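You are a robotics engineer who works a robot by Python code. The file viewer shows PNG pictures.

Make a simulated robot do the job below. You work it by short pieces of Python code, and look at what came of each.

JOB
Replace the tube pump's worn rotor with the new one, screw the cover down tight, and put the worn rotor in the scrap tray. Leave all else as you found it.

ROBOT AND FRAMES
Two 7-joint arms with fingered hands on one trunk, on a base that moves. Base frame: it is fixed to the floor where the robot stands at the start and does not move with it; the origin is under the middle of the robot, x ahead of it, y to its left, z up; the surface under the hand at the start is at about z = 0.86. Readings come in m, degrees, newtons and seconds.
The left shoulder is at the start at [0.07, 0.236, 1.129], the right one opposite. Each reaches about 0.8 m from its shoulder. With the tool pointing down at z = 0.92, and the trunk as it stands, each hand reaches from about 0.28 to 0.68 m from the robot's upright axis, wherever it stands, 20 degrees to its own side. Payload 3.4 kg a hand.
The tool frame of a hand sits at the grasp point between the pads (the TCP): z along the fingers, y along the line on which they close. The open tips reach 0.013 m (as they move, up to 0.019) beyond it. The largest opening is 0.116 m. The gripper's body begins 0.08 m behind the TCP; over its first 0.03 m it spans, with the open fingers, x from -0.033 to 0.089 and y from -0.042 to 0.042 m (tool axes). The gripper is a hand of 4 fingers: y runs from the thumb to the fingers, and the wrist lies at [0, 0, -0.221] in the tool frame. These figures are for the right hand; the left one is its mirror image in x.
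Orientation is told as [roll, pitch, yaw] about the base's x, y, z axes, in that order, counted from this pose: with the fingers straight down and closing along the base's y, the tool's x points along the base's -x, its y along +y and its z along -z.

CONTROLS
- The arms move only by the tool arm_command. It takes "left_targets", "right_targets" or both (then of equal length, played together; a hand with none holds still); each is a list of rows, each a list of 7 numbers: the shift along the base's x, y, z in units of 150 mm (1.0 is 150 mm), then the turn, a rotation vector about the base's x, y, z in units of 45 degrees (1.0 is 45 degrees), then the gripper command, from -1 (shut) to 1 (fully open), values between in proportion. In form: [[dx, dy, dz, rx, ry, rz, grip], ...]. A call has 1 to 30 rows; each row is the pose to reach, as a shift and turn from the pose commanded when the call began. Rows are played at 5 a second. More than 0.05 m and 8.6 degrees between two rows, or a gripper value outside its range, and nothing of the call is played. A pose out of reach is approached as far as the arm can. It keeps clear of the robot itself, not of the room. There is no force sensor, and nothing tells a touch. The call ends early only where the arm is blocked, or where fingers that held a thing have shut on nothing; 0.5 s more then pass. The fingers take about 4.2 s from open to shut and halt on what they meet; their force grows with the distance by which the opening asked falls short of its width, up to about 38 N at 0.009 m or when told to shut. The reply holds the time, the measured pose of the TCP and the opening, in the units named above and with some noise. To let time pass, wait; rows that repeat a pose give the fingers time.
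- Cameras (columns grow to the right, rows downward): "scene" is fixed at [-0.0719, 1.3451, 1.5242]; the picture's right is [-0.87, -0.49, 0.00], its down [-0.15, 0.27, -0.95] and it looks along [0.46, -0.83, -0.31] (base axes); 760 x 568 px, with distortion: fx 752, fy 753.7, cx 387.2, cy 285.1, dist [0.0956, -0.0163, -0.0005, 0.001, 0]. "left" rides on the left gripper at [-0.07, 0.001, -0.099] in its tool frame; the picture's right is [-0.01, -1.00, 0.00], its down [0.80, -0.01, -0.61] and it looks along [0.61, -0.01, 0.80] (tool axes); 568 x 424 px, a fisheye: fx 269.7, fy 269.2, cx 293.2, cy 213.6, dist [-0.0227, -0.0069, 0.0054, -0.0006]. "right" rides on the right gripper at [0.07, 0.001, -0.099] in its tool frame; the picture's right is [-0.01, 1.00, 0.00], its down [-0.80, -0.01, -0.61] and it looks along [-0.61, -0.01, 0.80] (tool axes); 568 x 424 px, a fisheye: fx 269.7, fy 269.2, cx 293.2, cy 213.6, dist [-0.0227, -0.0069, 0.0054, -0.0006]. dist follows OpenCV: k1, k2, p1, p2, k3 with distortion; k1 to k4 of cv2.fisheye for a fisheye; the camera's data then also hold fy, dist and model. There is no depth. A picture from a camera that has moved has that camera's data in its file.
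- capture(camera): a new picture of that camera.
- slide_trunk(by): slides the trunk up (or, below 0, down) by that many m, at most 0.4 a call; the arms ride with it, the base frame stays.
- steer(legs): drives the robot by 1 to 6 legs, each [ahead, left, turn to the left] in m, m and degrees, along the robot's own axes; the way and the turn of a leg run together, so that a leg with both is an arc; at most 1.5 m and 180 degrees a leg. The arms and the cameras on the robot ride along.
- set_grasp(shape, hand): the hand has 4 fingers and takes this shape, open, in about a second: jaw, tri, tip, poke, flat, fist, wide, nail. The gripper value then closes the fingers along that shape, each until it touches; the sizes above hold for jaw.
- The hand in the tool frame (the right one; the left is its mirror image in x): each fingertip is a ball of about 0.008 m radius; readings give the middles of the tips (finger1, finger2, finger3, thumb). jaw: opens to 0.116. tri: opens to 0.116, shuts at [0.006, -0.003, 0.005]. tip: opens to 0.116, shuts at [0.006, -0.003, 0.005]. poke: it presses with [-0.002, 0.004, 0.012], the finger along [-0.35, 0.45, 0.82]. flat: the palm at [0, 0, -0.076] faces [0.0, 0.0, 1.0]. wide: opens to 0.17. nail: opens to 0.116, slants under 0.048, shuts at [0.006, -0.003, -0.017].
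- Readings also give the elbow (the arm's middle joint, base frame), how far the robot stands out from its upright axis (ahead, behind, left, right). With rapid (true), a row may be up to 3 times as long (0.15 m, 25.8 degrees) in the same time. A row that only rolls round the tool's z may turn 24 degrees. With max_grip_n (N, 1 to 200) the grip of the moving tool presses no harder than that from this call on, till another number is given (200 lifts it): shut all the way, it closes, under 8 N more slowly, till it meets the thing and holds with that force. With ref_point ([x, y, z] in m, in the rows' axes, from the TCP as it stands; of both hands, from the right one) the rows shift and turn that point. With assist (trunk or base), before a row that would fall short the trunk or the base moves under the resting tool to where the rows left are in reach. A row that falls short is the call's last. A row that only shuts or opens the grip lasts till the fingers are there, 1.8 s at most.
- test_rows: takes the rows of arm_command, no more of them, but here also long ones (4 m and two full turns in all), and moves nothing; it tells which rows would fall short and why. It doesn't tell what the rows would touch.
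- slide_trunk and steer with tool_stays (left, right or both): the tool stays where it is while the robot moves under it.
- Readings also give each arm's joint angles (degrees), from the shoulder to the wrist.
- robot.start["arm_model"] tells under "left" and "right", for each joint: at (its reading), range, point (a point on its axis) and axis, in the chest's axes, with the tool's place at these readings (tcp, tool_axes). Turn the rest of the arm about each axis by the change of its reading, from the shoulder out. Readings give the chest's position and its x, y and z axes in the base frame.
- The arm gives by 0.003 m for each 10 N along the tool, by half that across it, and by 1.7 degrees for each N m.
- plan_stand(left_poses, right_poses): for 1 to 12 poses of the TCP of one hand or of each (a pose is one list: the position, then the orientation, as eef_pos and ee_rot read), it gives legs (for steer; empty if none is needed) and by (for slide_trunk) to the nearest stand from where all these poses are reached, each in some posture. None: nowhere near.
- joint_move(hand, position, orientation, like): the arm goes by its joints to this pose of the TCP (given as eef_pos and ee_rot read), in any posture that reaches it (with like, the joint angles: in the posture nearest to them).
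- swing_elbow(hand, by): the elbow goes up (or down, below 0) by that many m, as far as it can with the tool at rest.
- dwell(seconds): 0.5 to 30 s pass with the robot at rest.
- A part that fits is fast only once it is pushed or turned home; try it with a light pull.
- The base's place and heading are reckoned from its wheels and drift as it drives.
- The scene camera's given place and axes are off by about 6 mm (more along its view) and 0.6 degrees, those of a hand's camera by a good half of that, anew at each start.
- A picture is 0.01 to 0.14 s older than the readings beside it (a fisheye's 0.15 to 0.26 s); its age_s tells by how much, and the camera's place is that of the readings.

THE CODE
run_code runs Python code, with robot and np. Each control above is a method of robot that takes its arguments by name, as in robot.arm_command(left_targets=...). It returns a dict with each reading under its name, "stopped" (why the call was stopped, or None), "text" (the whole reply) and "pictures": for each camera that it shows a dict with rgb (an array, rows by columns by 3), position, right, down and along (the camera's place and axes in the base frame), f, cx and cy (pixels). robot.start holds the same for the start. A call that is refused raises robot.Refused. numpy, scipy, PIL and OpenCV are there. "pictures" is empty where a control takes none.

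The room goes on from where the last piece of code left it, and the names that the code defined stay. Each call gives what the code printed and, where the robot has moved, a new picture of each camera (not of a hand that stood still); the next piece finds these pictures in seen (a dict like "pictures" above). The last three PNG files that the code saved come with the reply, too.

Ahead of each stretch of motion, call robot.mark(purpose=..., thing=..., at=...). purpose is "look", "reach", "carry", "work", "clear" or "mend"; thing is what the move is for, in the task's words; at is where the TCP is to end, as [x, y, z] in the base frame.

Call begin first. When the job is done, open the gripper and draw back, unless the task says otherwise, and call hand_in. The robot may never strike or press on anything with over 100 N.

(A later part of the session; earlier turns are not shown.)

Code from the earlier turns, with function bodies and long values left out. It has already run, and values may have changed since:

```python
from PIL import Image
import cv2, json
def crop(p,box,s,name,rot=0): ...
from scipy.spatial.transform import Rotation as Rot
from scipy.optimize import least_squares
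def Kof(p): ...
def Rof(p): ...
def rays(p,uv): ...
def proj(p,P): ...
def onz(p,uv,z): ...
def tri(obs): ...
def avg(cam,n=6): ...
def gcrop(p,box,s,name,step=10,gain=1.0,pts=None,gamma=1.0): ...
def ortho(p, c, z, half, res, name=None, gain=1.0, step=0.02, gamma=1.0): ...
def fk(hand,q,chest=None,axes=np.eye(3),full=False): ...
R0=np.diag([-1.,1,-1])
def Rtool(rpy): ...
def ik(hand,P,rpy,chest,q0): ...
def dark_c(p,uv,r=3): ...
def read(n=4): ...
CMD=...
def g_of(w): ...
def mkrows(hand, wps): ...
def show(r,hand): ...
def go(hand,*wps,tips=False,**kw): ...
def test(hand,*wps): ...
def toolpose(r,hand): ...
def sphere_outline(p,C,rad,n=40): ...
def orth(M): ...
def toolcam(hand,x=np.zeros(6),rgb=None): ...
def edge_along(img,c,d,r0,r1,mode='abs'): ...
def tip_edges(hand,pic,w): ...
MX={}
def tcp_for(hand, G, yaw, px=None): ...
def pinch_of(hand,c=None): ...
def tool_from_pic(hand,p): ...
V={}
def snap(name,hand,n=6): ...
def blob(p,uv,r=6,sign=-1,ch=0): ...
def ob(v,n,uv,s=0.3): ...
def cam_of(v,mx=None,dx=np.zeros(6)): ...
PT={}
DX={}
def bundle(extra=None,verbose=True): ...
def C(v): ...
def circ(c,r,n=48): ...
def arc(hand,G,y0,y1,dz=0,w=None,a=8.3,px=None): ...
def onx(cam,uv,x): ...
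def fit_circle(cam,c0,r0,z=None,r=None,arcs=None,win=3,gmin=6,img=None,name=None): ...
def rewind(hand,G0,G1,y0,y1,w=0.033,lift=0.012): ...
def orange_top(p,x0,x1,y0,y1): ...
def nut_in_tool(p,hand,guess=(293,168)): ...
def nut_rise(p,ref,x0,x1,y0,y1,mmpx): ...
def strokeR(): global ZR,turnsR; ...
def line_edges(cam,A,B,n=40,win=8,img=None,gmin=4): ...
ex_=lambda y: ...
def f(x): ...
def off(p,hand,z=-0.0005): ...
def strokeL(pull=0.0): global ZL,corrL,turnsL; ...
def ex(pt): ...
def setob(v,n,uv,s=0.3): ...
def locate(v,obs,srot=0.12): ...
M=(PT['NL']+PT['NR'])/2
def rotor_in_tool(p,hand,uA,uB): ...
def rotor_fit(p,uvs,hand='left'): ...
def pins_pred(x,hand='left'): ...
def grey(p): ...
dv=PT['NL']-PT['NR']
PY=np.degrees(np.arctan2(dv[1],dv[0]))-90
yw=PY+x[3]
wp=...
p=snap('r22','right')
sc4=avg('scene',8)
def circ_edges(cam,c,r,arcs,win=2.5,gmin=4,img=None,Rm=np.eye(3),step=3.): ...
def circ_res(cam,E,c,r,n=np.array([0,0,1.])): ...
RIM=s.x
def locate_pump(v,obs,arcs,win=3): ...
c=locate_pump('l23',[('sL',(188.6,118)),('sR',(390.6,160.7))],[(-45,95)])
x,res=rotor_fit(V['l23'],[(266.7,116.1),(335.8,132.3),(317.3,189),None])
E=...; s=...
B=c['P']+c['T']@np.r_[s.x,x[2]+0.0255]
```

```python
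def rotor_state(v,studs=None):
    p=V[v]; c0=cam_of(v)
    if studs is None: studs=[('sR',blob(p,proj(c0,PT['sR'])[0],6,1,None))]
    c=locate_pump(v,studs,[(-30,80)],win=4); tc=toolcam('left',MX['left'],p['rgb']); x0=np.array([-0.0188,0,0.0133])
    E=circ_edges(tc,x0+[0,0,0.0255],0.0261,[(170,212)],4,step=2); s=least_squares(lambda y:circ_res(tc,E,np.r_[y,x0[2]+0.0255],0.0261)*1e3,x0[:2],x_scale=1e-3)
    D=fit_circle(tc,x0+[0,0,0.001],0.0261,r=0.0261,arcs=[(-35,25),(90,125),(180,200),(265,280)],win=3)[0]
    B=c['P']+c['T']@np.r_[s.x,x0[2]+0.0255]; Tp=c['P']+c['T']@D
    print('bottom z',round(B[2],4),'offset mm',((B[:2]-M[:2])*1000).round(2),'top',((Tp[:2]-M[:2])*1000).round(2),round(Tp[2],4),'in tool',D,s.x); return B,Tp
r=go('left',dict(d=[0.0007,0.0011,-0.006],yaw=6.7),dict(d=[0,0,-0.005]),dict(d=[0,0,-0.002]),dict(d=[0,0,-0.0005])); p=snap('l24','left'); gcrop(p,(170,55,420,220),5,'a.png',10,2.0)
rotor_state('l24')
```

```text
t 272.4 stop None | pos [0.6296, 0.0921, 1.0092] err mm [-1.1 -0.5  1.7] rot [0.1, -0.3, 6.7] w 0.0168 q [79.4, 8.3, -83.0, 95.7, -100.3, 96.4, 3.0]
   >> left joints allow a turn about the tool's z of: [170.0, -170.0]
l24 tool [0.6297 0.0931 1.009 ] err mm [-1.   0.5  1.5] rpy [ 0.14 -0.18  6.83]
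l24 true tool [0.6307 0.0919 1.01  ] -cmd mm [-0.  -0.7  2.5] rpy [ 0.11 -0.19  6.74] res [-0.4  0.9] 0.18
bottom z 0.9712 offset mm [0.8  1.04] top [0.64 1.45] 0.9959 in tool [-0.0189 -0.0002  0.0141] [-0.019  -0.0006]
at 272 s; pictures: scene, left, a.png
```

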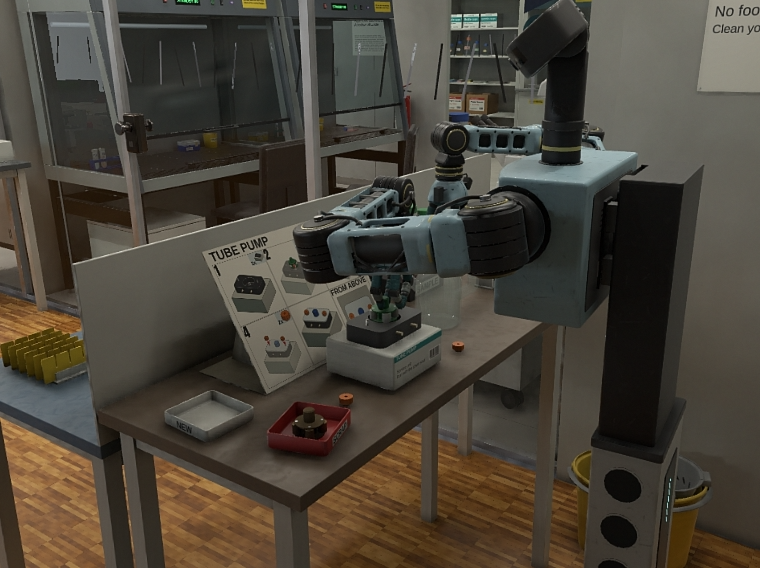

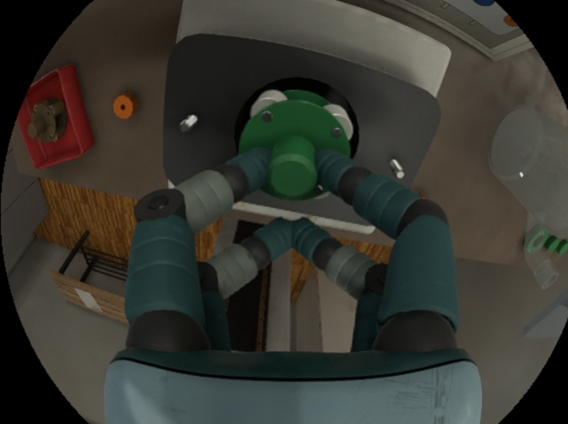

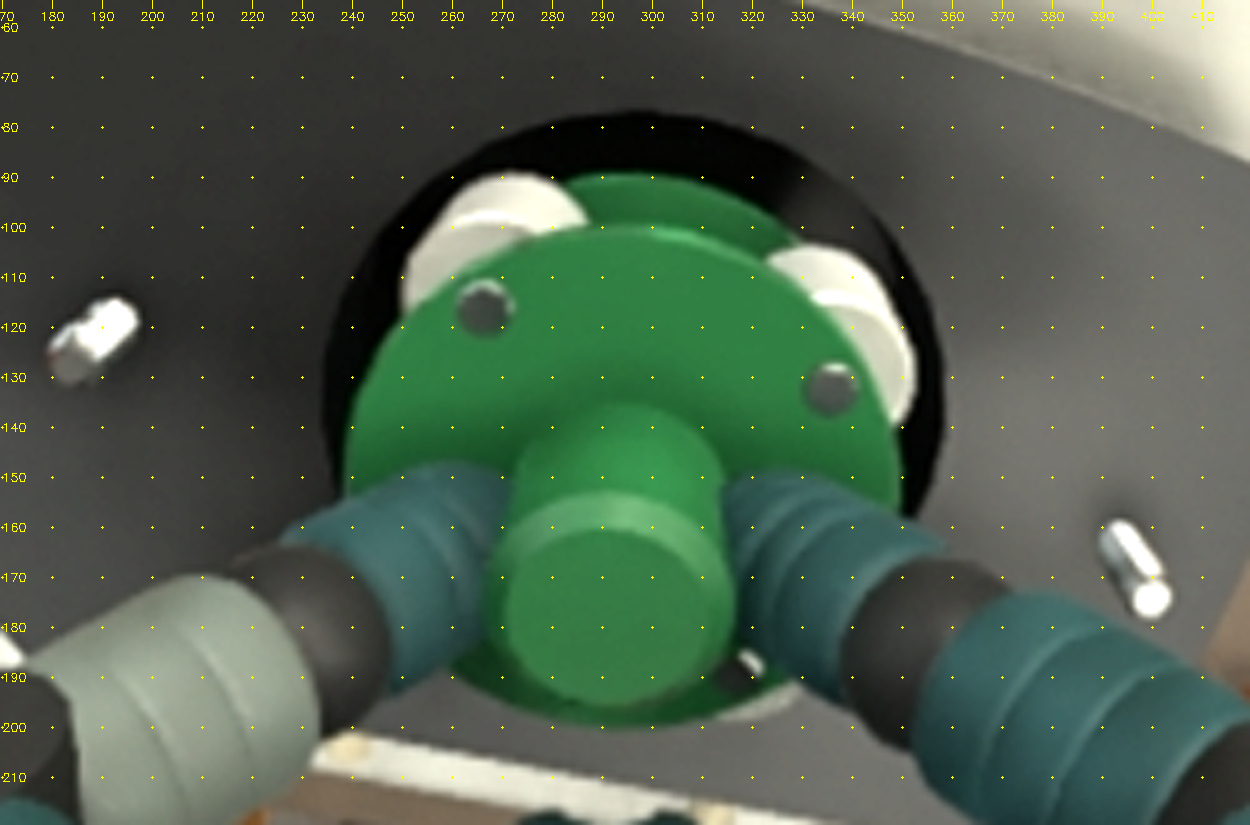

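```python
B,Tp=rotor_state('l24',[('sL',(184.2,127.4)),('sR',(399.9,174.2))]); e=(B[:2]*0.7+Tp[:2]*0.3)-M[:2]
robot.mark(purpose="work",thing="seat the new rotor on the shaft",at=list(map(float,[*CMD['left']['p'][:2],0.985])))
r=go('left',dict(d=[*(-e*0.8),-0.002]),dict(d=[0,0,-0.002]),dict(d=[0,0,-0.002]),dict(d=[0,0,-0.0015]),dict(d=[0,0,-0.0005]),tips=True); p=snap('l25','left'); gcrop(p,(170,55,420,220),5,'a.png',10,2.0)
rotor_state('l25')
```

```text
l24 true tool [0.6306 0.0919 1.0096] -cmd mm [-0.1 -0.7  2.1] rpy [ 0.13 -0.19  6.8 ] res [ 0.   0.1 -0.2  0.3] 0.15
bottom z 0.9708 offset mm [0.76 1.02] top [0.61 1.44] 0.9955 in tool [-0.0189 -0.0002  0.0141] [-0.019  -0.0006]
t 273.7 stop None | pos [0.628, 0.0904, 1.0011] err mm [-2.1 -1.3  1.6] rot [0.1, -0.2, 6.8] w 0.0161 q [78.7, 8.0, -83.8, 95.4, -101.1, 95.6, 3.1]
   >> left joints allow a turn about the tool's z of: [170.0, -170.0]
   tips [[-0.0186, 0.0138, 0.0033], [0.0192, 0.0044, 0.0], [0.0187, -0.0046, 0.0012], [-0.0191, -0.0144, 0.0021]]
l25 tool [0.6292 0.0906 1.0003] err mm [-0.9 -1.1  0.8] rpy [ 0.14 -0.08  6.82]
l25 true tool [0.6291 0.0908 1.0014] -cmd mm [-1.  -0.9  1.9] rpy [ 0.11 -0.09  6.72] res [-0.4  0.8] 0.18
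bottom z 0.9626 offset mm [-0.64 -0.36] top [-0.84  0.42] 0.9865 in tool [-0.019  -0.0001  0.015 ] [-0.0191 -0.0009]
at 274 s; pictures: scene, left, a.png
```

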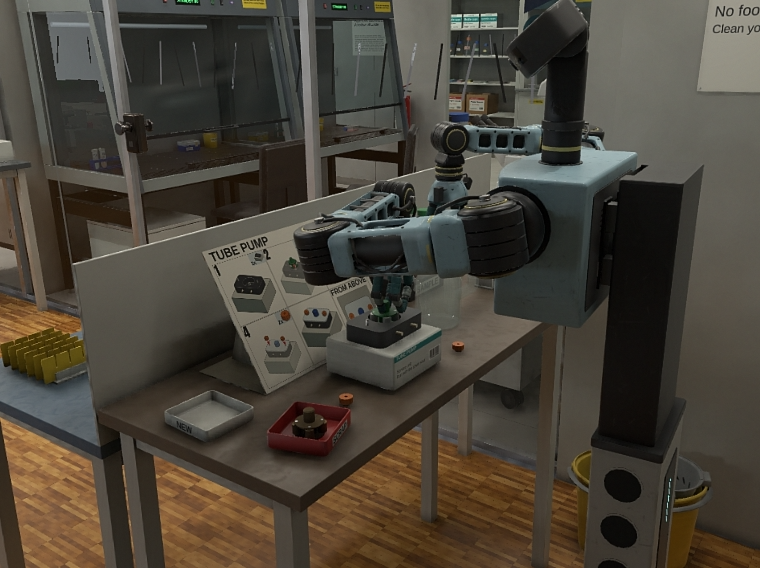

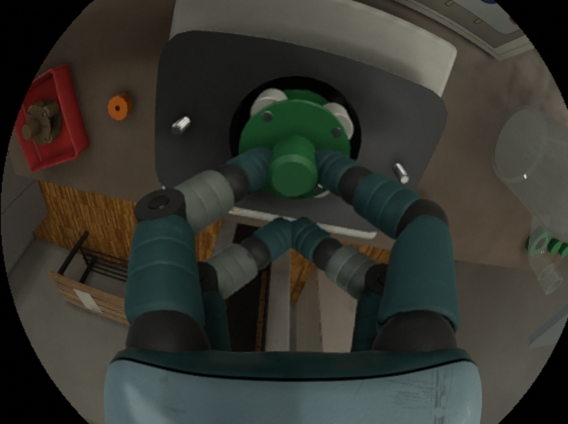

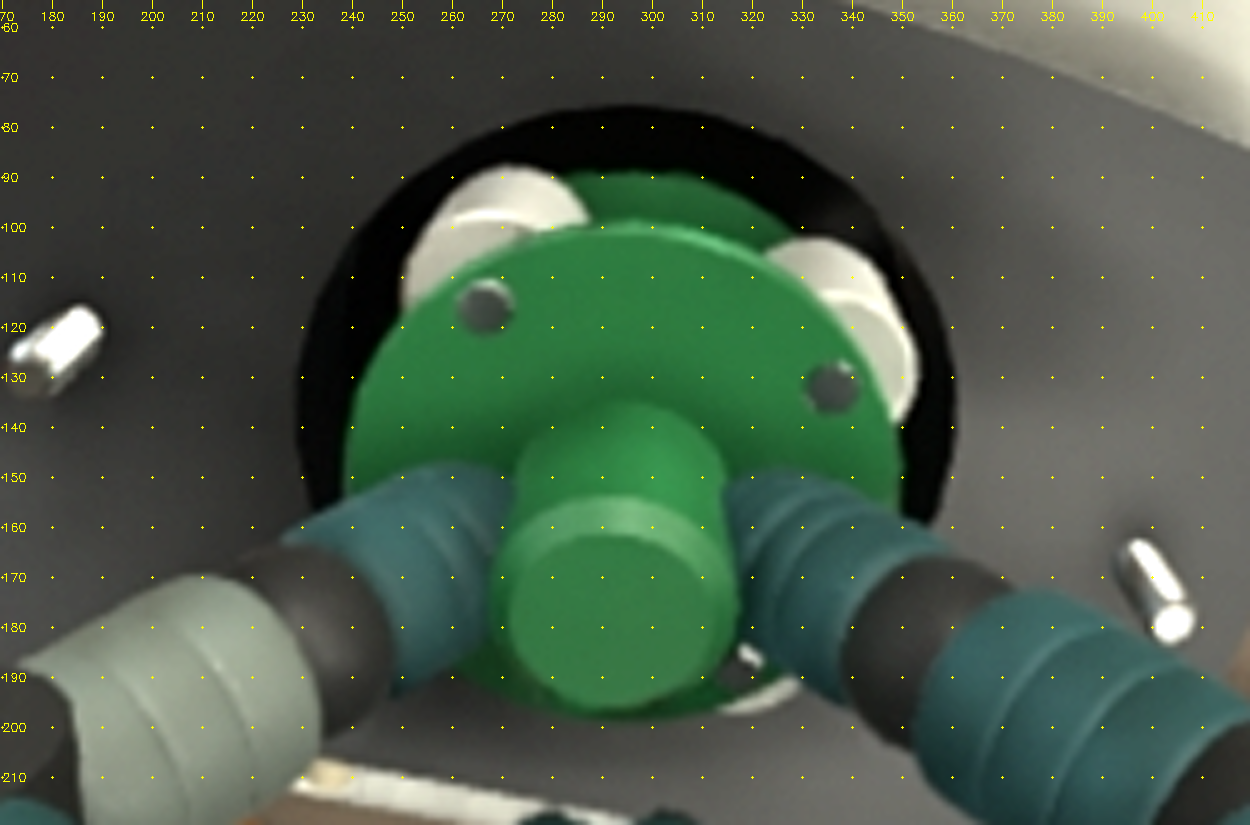

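```python
r=go('left',dict(d=[0.0005,0,-0.004]),dict(d=[0,0,-0.004]),dict(d=[0,0,-0.004]),dict(d=[0,0,-0.003]),dict(d=[0,0,-0.002]),dict(d=[0,0,-0.001]),tips=True); p=snap('l26','left'); gcrop(p,(170,55,430,230),5,'a.png',10,2.0)
rotor_state('l26')
p=snap('r23','right'); gcrop(p,(240,250,340,350),8,'b.png',10,2.2)
```

```text
t 275.1 stop None | pos [0.6296, 0.0912, 0.9853] err mm [-1.  -0.5  3.8] rot [0.1, -0.5, 6.8] w 0.0162 q [77.5, 8.1, -85.2, 95.0, -102.6, 94.0, 2.7]
   >> left joints allow a turn about the tool's z of: [170.0, -180.0]
   tips [[-0.0187, 0.0127, 0.0028], [0.0192, 0.0044, 0.0], [0.0187, -0.0046, 0.0012], [-0.0197, -0.0149, 0.0025]]
l26 tool [0.6307 0.091  0.9852] err mm [ 0.1 -0.7  3.7] rpy [ 0.1  -0.37  6.81]
l26 true tool [0.6305 0.09   0.9842] -cmd mm [-0.1 -1.6  2.7] rpy [ 0.12 -0.36  6.87] res [ 0.3 -0.3] 0.21
bottom z 0.9455 offset mm [-0.1  -0.48] top [ 0.64 -0.42] 0.9708 in tool [-0.0191 -0.0002  0.0135] [-0.0182 -0.0002]
r23 tool [ 0.6191 -0.1401  1.0868] err mm [-0.9 -0.1  1.8] rpy [ 0.14 -0.33 84.33]
at 275 s; pictures: scene, left, a.png, b.png
```

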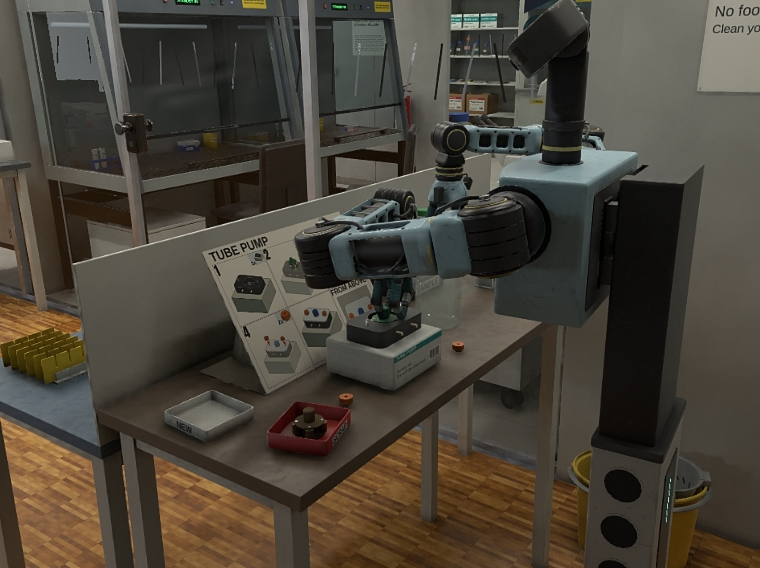

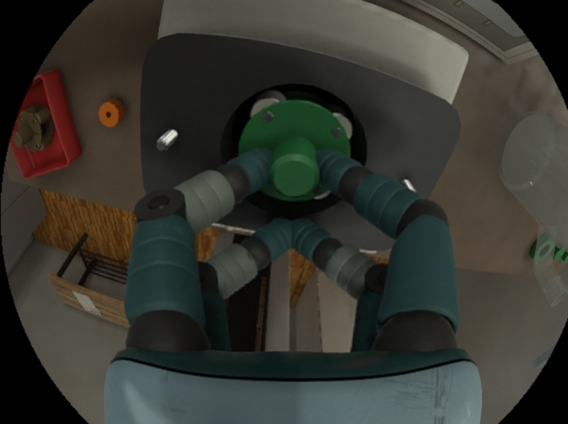

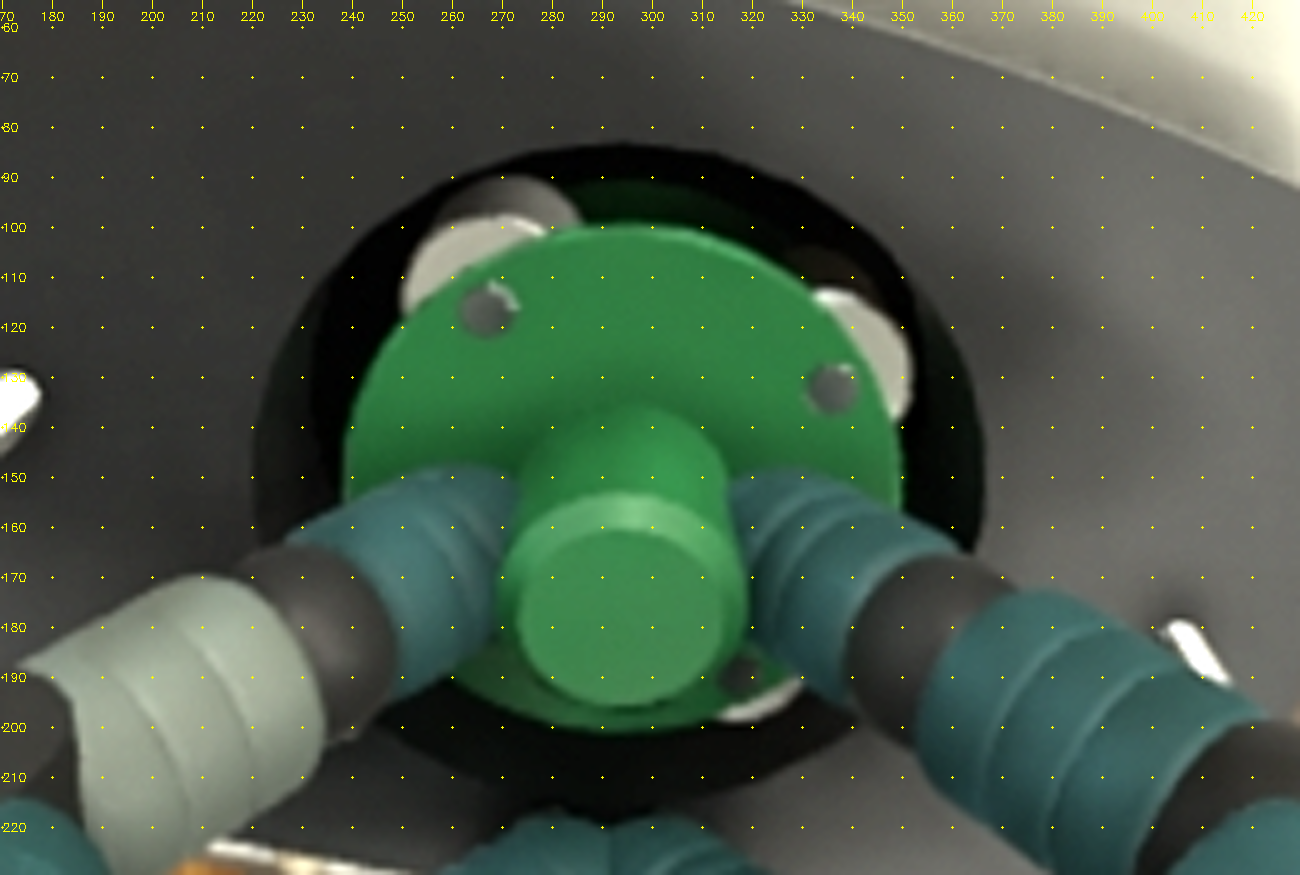

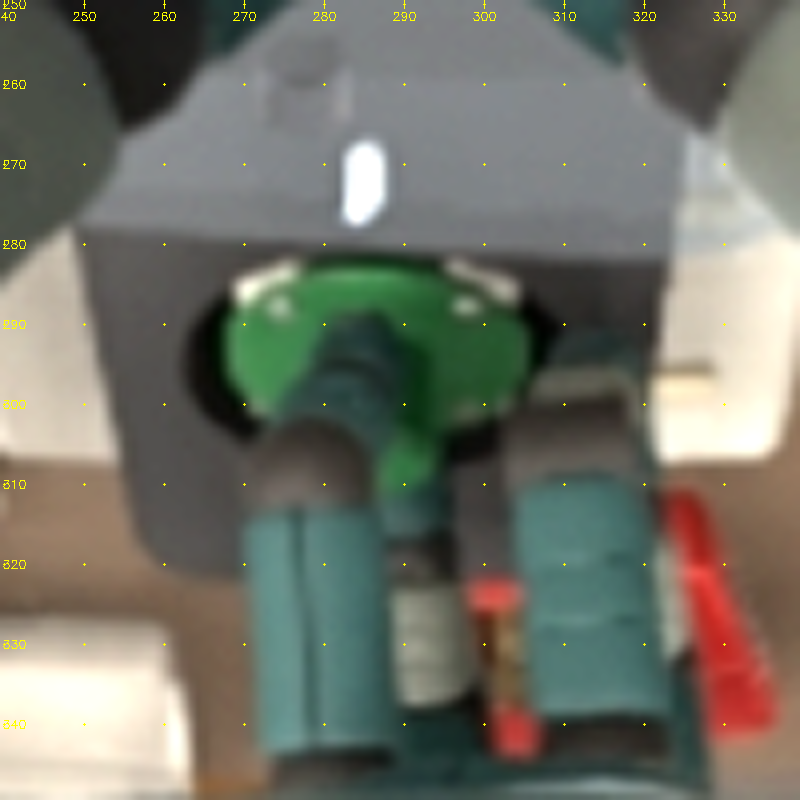

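```python
robot.mark(purpose="clear",thing="new rotor",at=[0.618,0.275,1.03])
r=go('left',dict(d=[0,0,0.002],w=0.03),dict(d=[0,0,0.0015],w=0.034),dict(d=[0,0,0.0015]),dict(d=[0,0,0.003]),dict(d=[0,0,0.010]),dict(d=[0,0.003,0.02]),dict(p=[0.626,0.15,1.035],yaw=4),dict(p=[0.618,0.27,1.03],yaw=0,v=0.035),dict(d=[0,0.005,0])); p=snap('l27','left'); gcrop(p,(460,85,568,180),8,'a.png',10,2.0)
p=snap('r24','right')
a=np.hstack([cv2.resize(np.clip(V[v]['rgb'][272:322,255:320]*2.2,0,255).astype(np.uint8),None,fx=10,fy=10,interpolation=cv2.INTER_CUBIC) for v in('r19','r24')]); Image.fromarray(a).save('b.png')
gcrop(p,(180,10,420,300),4,'c.png',10,1.8)
```

```text
t 278.3 stop None | pos [0.6171, 0.2723, 1.0302] err mm [-0.9 -2.7  0.2] rot [-0.1, 0.0, -0.2] w 0.035 q [78.1, 46.0, -77.1, 123.2, -94.7, 97.9, -14.2]
   >> left joints allow a turn about the tool's z of: [150.0, -190.0]
l27 tool [0.6181 0.2726 1.0299] err mm [ 0.1 -2.4 -0.1] rpy [-0.02  0.05 -0.13]
r24 tool [ 0.6198 -0.1399  1.0867] err mm [-0.2  0.1  1.7] rpy [ 0.19 -0.32 84.33]
at 278 s; pictures: scene, left, a.png, b.png, c.png
```

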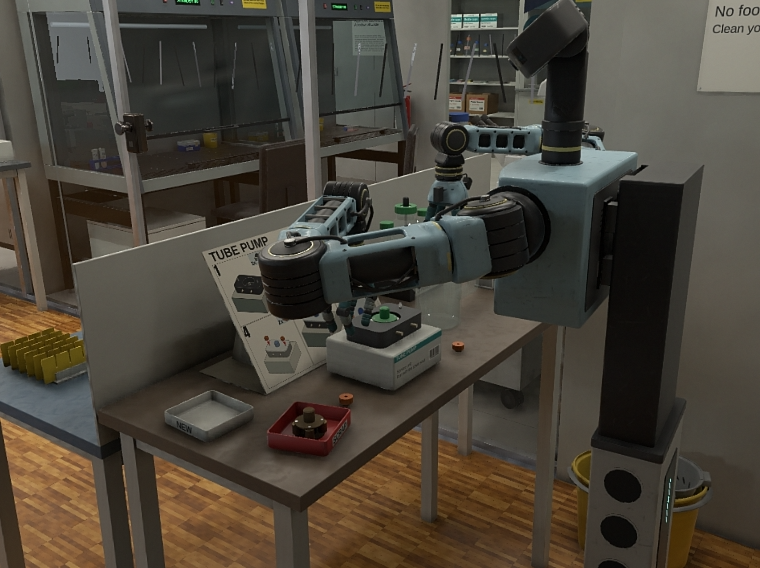

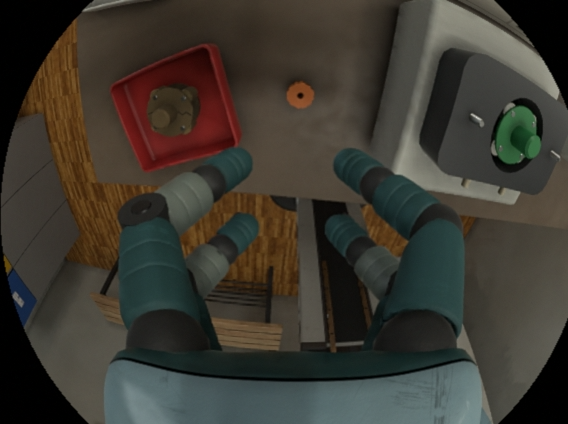

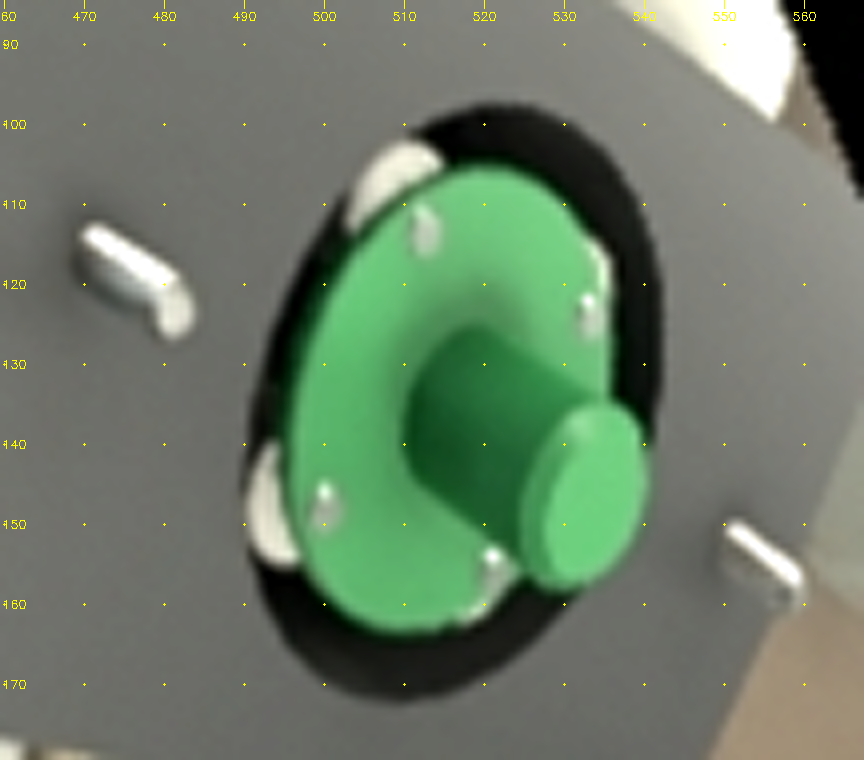

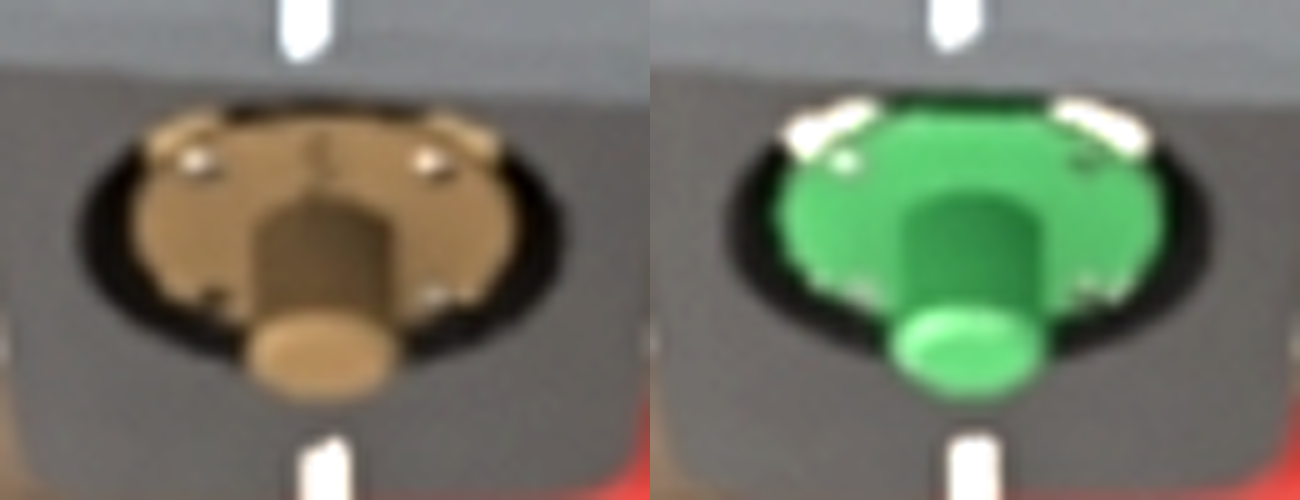

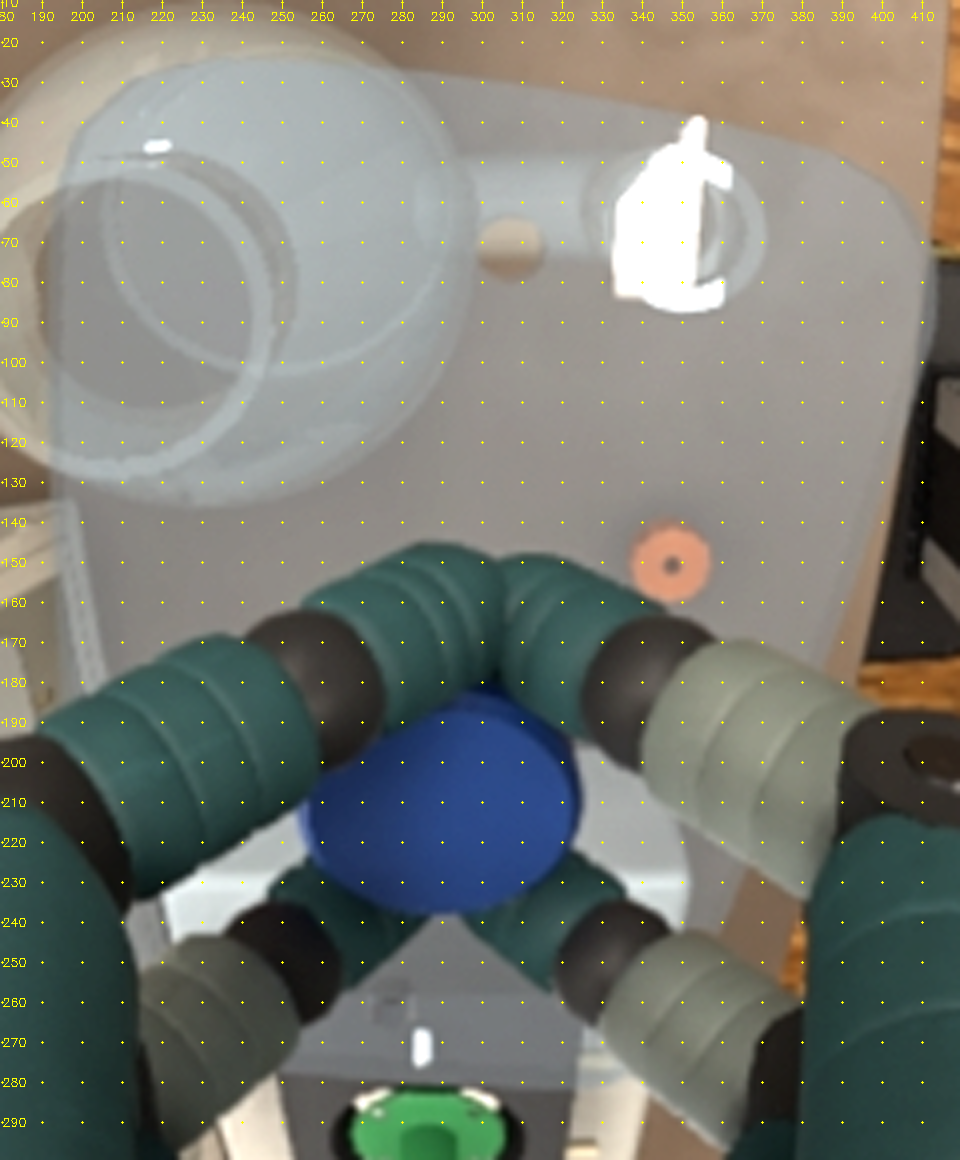

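```python
tc=toolcam('right',MX['right'],V['r24']['rgb'])
for z in (0.015,0.017,0.019):
    H=onz(tc,[(307,71.6),(277.5,260.3)],z); print(z,H,H.mean(0),np.linalg.norm(H[0]-H[1]),np.degrees(np.arctan2(*(H[0]-H[1])[[1,0]])))
H=onz(tc,[(307,71.6),(277.5,260.3)],0.018); cy=np.degrees(np.arctan2(*(H[0]-H[1])[[1,0]])); yw=90+PY+cy
print(yw,Rtool([0,0,yw])@(H[0]-H[1]),PT['sR']-PT['sL'])
P=np.r_[M[:2],0]-Rtool([0,0,yw])@np.r_[H.mean(0)[:2],0]; P+=[0.0015,-0.0015,0]; print(P)
robot.mark(purpose="carry",thing="cover, back onto the pump",at=[float(P[0]),float(P[1]),0.994])
wp=[dict(p=[0.635,-0.01,1.083],yaw=88,v=0.025),dict(p=[0.646,0.065,1.06],yaw=yw,v=0.025),dict(p=[P[0],P[1]-0.008,1.048]),dict(p=[P[0],P[1]-0.001,1.038]),dict(p=[P[0],P[1],1.030]),dict(d=[0,0,-0.004]),dict(d=[0,0,-0.001])]
test('right',*wp)
r=go('right',*wp,tips=True); p=snap('r25','right'); gcrop(p,(180,10,420,300),4,'a.png',10,1.8)
p=snap('l28','left'); gcrop(p,(420,40,568,210),6,'b.png',10,1.8)
```

```text
0.015 [[ 0.0577  0.0064  0.015 ]
 [-0.0531 -0.0097  0.015 ]] [ 0.0023 -0.0017  0.015 ] 0.11200077779660242 8.261120944330559
0.017 [[ 0.0575  0.0065  0.017 ]
 [-0.0553 -0.0099  0.017 ]] [ 0.0011 -0.0017  0.017 ] 0.11394582778598188 8.261120944330557
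0.019 [[ 0.0573  0.0066  0.019 ]
 [-0.0574 -0.0101  0.019 ]] [-0.0001 -0.0017  0.019 ] 0.1158908777753613 8.261120944330559
92.40202502504368 [-0.0117 -0.1143  0.    ] [-0.012  -0.1153 -0.0001]
[0.6486 0.0915 0.    ]
15 every row is in reach
right fingertips at the last pose, as now bent (base frame): [[0.639, 0.073, 1.023], [0.638, 0.111, 1.023], [0.655, 0.111, 1.023], [0.649, 0.071, 1.026]]
t 282.1 stop None | pos [0.6474, 0.0925, 1.0273] err mm [-1.2  1.   2.3] rot [0.1, 0.2, 92.4] w 0.005 q [103.3, 28.1, -103.7, 108.7, 98.8, -79.6, -104.2]
   >> right joints allow a turn about the tool's z of: [300.0, -60.0]
   tips [[0.019, 0.0093, 0.0027], [-0.0192, 0.0085, 0.0031], [-0.0196, -0.0088, 0.0031], [0.0205, -0.0015, -0.0005]]
r25 tool [0.6488 0.0927 1.029 ] err mm [0.2 1.1 4. ] rpy [ 0.2   0.17 92.46]
l28 tool [0.6188 0.2741 1.0305] err mm [ 0.8 -0.9  0.5] rpy [-0.04  0.02 -0.15]
at 282 s; pictures: scene, right, a.png, b.png
```

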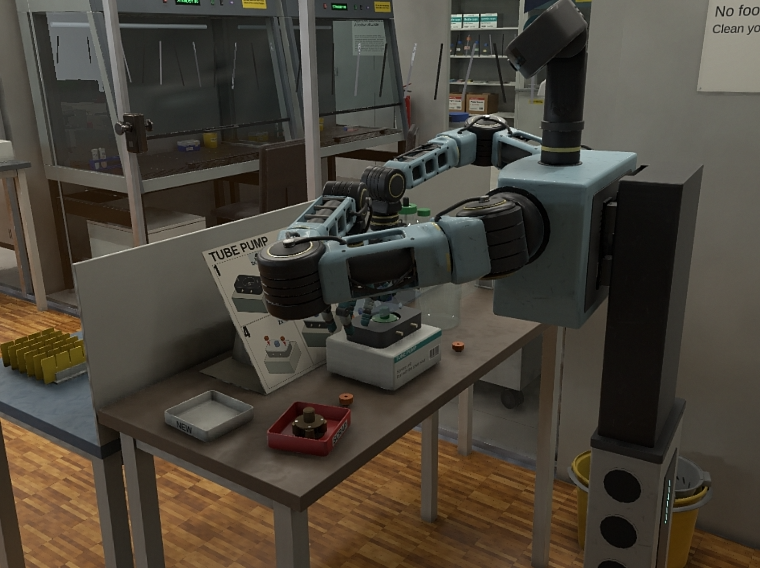

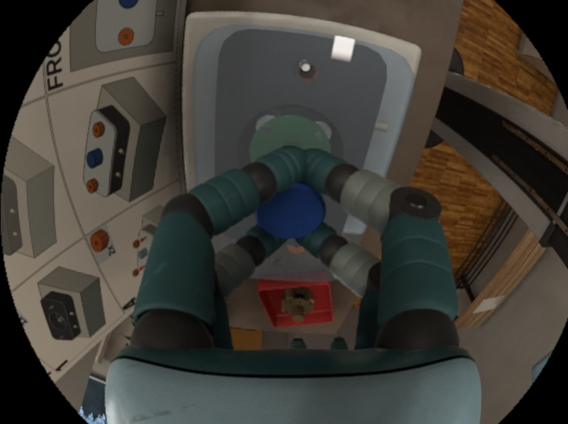

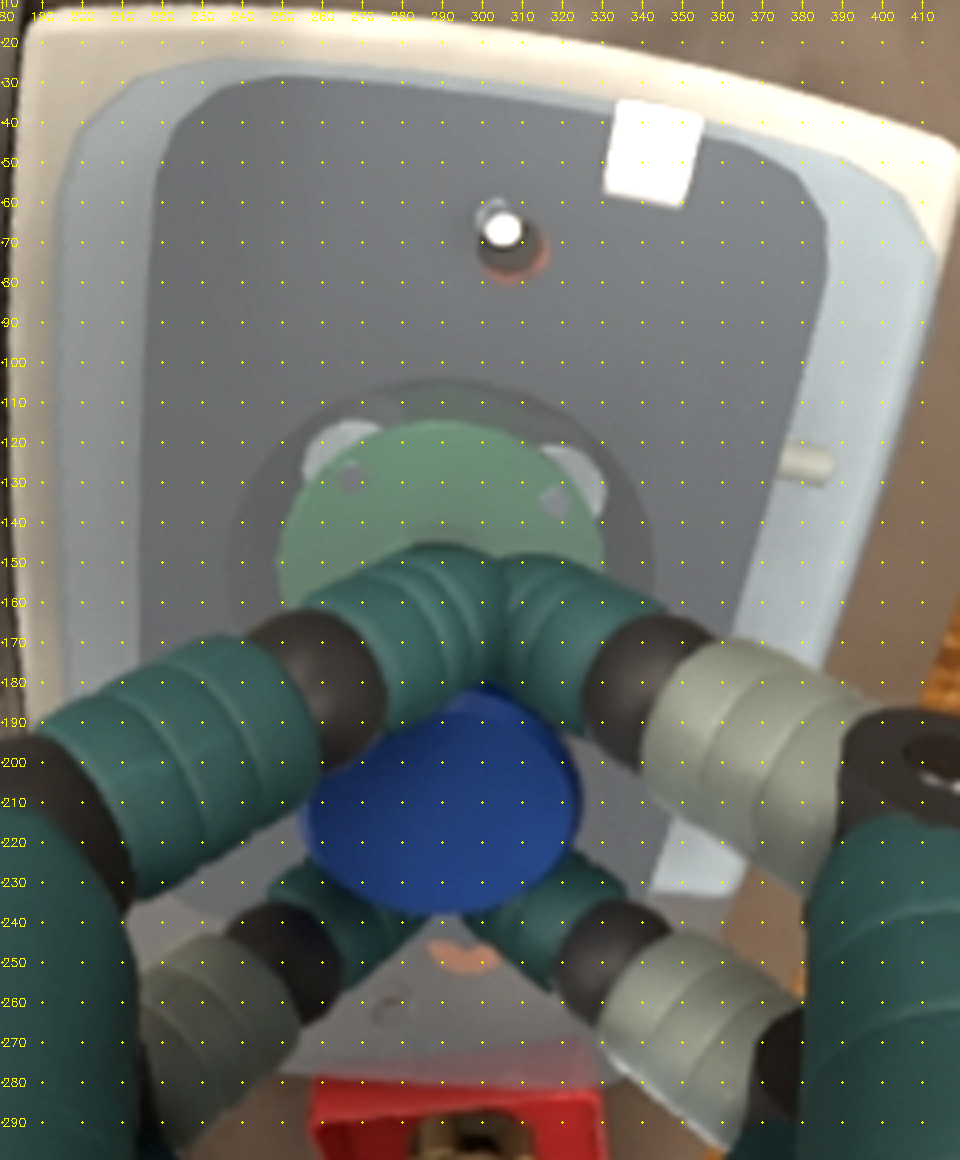

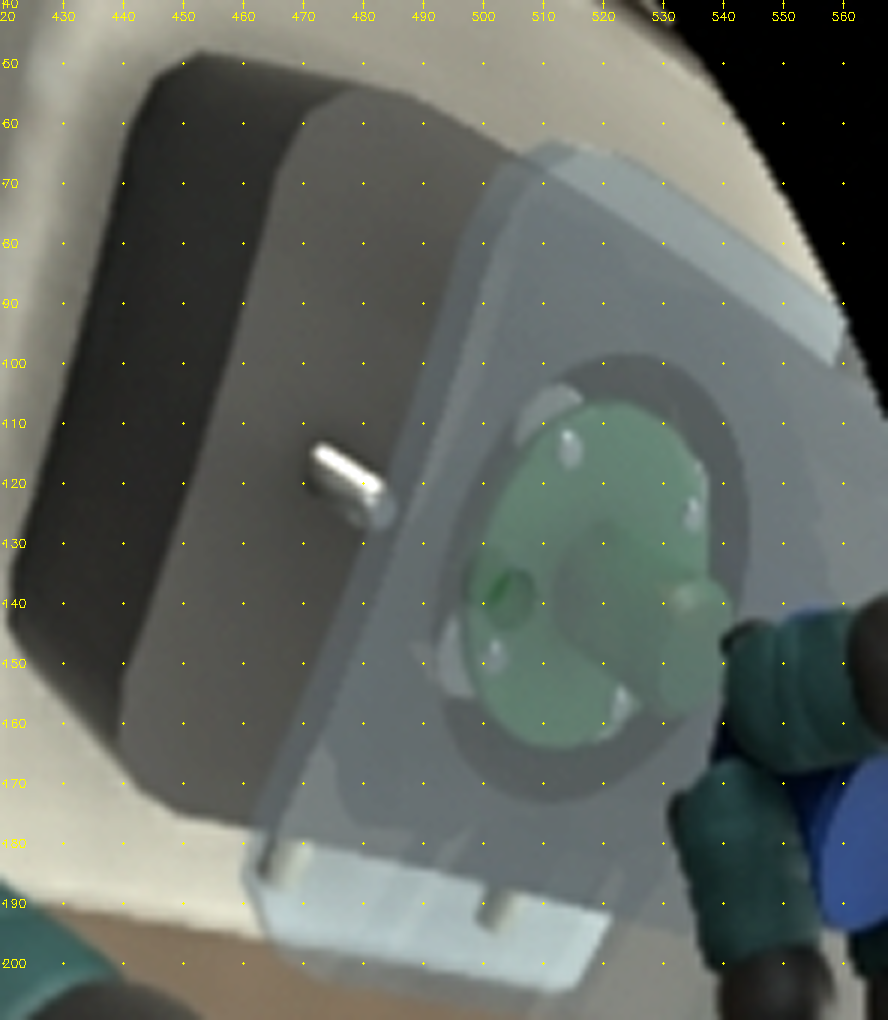

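```python
def Rz(a): return Rot.from_euler('z',a,degrees=True).as_matrix()
ZC=0.9788
def cover_segs(a,b): return {'near':([-0.03,-a,0],[0.03,-a,0]),'far':([-0.012,a,0],[0.012,a,0]),'back':([b,-0.055,0],[b,-0.015,0]),'front':([-b,-0.055,0],[-b,-0.015,0])}
# cover's half sizes from the picture in which it was still seated
c=C('r16'); a,b=0.0755,0.053; Rp=Rz(PY); C0=np.r_[M[:2],ZC]
for k,(A,B) in cover_segs(a,b).items():
    E=line_edges(c,C0+Rp@A,C0+Rp@B,15,win=7,img=(c['rgb'][...,2].astype(float)/(c['rgb'][...,0]+1.0))*150,gmin=1); Q=(onz(c,E,ZC)-C0)@Rp; print(k,np.median(Q,0),Q.std(0))
cr=locate_pump('r25',[('sR',(305,66.7))],[(205,325)],win=3); cl=locate_pump('l28',[('sL',(482.5,124.4))],[(-50,50),(150,220)],win=3)
print('left hole',tri([(cr,(277.5,260.8)),(cl,(504.3,139.3))]),PT['sL'])
gcrop(V['r25'],(292,55,324,87),16,'a.png',5,1.8); gcrop(V['r25'],(262,245,294,277),16,'b.png',5,2.2); gcrop(V['l28'],(488,123,520,155),16,'c.png',5,2.2)
```

```text
near [-0.     -0.0754  0.    ] [0.0185 0.0004 0.    ]
far [-0.      0.0797  0.    ] [0.0075 0.0001 0.    ]
back [ 0.0498 -0.0352  0.    ] [0.0001 0.0122 0.    ]
front [-0.0499 -0.0352  0.    ] [0.0018 0.0122 0.    ]
r25 true tool [0.6474 0.0924 1.0263] -cmd mm [-1.3  0.8  1.3] rpy [ 0.2   0.19 92.43] res [0.2 0.6] 0.19
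l28 true tool [0.6187 0.2761 1.0308] -cmd mm [0.7 1.1 0.8] rpy [-0.01  0.07 -0.12] res [2.3 0.7] 0.27
left hole (array([0.6546, 0.1493, 1.0083]), [0.0003, 0.0003]) [0.6549 0.1503 0.9867]
at 282 s; pictures: a.png, b.png, c.png
```

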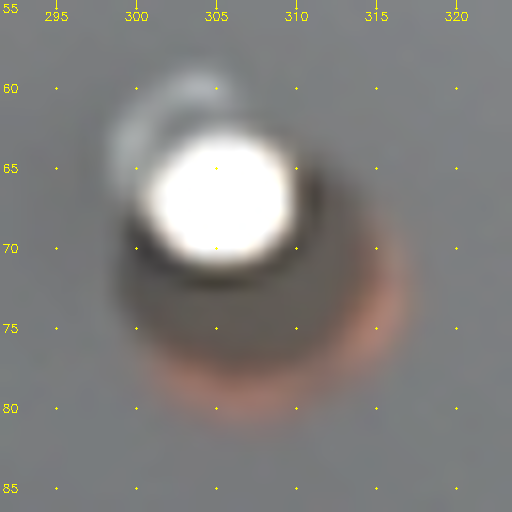

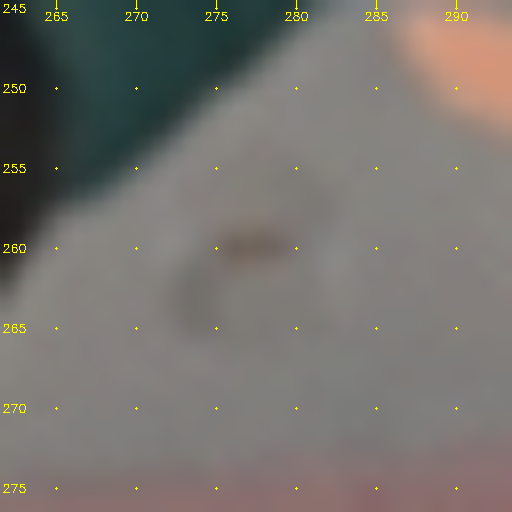

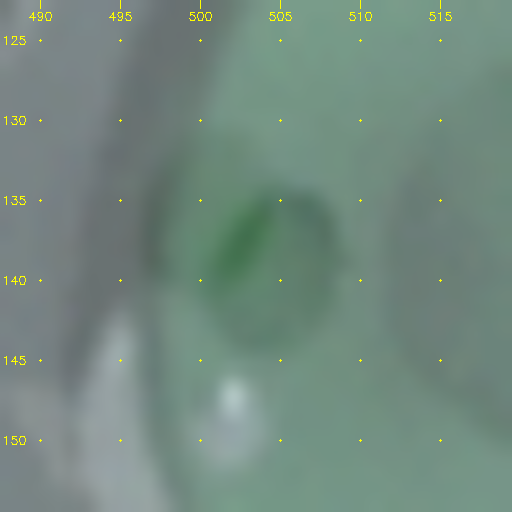

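```python
cl=locate_pump('l28',[('sL',(482.5,124.4)),('pA',(514.5,114.3)),('pB',(535,125)),('pC',(523,157)),('pD',(502,148.8))],[(-50,50),(150,220)],win=2)
def holes(cr,cl,ul):
    HL,e=tri([(cr,(277.2,259.8)),(cl,ul)]); d=rays(cr,(306.4,70.3))[0]
    from scipy.optimize import brentq
    return HL,e
HL,e=holes(cr,cl,(502.6,137.6)); print(HL,e,(HL-PT['sL'])*1000)
# 6-dof fit of the cover in the right camera: edges + holes
def cover_fit(cr,x0,extra=None):
    x=np.array(x0,float); img=cr['rgb']
    segs={'near':([-0.028,-0.0756,0],[0.028,-0.0756,0]),'back':([0.0498,-0.055,0],[0.0498,-0.012,0]),'front':([-0.0498,-0.045,0],[-0.0498,-0.015,0])}
    for it in range(2):
        Rm=Rot.from_euler('xyz',x[3:],degrees=True).as_matrix(); EE={k:line_edges(cr,x[:3]+Rm@A,x[:3]+Rm@B,15,win=2.5) for k,(A,B) in segs.items()}
        def f(x):
            Rm=Rot.from_euler('xyz',x[3:],degrees=True).as_matrix(); out=[]
            for k,E in EE.items():
                A,B=[x[:3]+Rm@np.array(q) for q in segs[k]]; n=np.cross(A-cr['position'],B-cr['position']); n/=np.linalg.norm(n); out.append(rays(cr,E)@n*270/1.2)
            out.append(((proj(cr,[x[:3]+Rm@[0,0.058,-0.003],x[:3]+Rm@[0,-0.058,-0.003]])-[(277.2,259.8),(306.4,70.3)])/0.4).ravel())
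            if extra: out.append((proj(extra[0],x[:3]+Rm@[0,0.058,-0.003])[0]-extra[1])/0.5)
            return np.concatenate(out)
        s=least_squares(f,x,x_scale=[1e-3]*3+[1]*3,loss='soft_l1'); x=s.x
    Rm=Rot.from_euler('xyz',x[3:],degrees=True).as_matrix()
    print('cover',x,'res',np.abs(s.fun).mean().round(2),s.fun[-6:].round(1)); hl=x[:3]+Rm@[0,0.058,-0.006]; hr=x[:3]+Rm@[0,-0.058,-0.006]; print(' holes-studs mm',(hl-PT['sL'])*1000,(hr-PT['sR'])*1000); return x,hl,hr
x,hl,hr=cover_fit(cr,[*M[:2],1.0095,0,0,PY],(cl,(502.6,137.6)))
HT=[cr['T'].T@(h-cr['P']) for h in (hl,hr)]; print(HT)
```

```text
l28 true tool [0.6185 0.2753 1.0306] -cmd mm [0.5 0.3 0.6] rpy [ 0.02  0.07 -0.13] res [1.7 0.5 0.5 0.6 0.6 0.7 0.5 0.5 0.6 0.7] 0.31
[0.6549 0.1496 1.0072] [0.0002, 0.0002] [-0.018  -0.6578 20.4369]
cover [ 0.649   0.0927  1.0089  1.1548 -1.7651 -5.7713] res 0.67 [ 0.7  2.1 -0.6  2.6 -1.5 -1.3]
 holes-studs mm [ 0.1192  0.195  17.3724] [ 0.5581  0.1382 15.0985]
[array([-0.0578, -0.0102,  0.022 ]), array([0.057 , 0.0063, 0.0248])]
at 282 s; pictures: none, as the robot has not moved
```

```python
c16=C('r16'); d0=rays(c16,(342.5,66.5))[0]; q0=onz(c16,(342.5,66.5),ZC)[0]; lamp=q0+d0*[1,1,-1]*1.8
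d1=rays(cr,(330.5,58.5))[0]; q1=onz(cr,(330.5,58.5),1.008)[0]; o=(lamp-q1)/np.linalg.norm(lamp-q1); n=o-d1; n/=np.linalg.norm(n); print('normal',n,'roll',-np.degrees(n[1]),'pitch',np.degrees(n[0]))
n2=Rot.from_euler('xyz',x[3:],degrees=True).apply([0,0,1]); print(n2)
Rc=Rot.from_rotvec(np.cross(n,[0,0,1])); cen=(hl+hr)/2
dP=Rc.apply(cr['P']-cen)+cen-cr['P']+np.r_[M[:2]-cen[:2],0]
rpy=(Rc*Rot.from_euler('xyz',CMD['right']['rpy'],degrees=True)).as_euler('xyz',degrees=True); print(dP,rpy)
r=go('right',dict(d=dP+[0,0,-0.006],rpy=rpy),dict(d=[0,0,-0.0045]),dict(d=[0,0,-0.002]),dict(d=[0,0,-0.0005])); p=snap('r26','right'); gcrop(p,(180,10,420,300),4,'a.png',10,1.8)
p=snap('l29','left'); gcrop(p,(460,100,545,175),10,'b.png',10,1.8)
```

```text
normal [-0.0196  0.0316  0.9993] roll -1.8085954565739089 pitch -1.122612906272427
[-0.0327 -0.017   0.9993]
[ 0.0001 -0.0009  0.    ] [ 1.0462 -1.854  92.3851]
t 283.3 stop None | pos [0.6459, 0.0892, 1.0131] err mm [-2.9 -1.4  1.1] rot [1.1, -1.8, 92.5] w 0.005 q [101.2, 29.8, -104.0, 108.9, 98.0, -77.5, -105.5]
   >> right joints allow a turn about the tool's z of: [300.0, -60.0]
r26 tool [0.6478 0.0904 1.0137] err mm [-0.9 -0.2  1.7] rpy [ 1.02 -1.8  92.42]
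l29 tool [0.6187 0.274  1.0306] err mm [ 0.7 -1.   0.6] rpy [-0.04  0.02 -0.15]
at 283 s; pictures: scene, right, a.png, b.png
```

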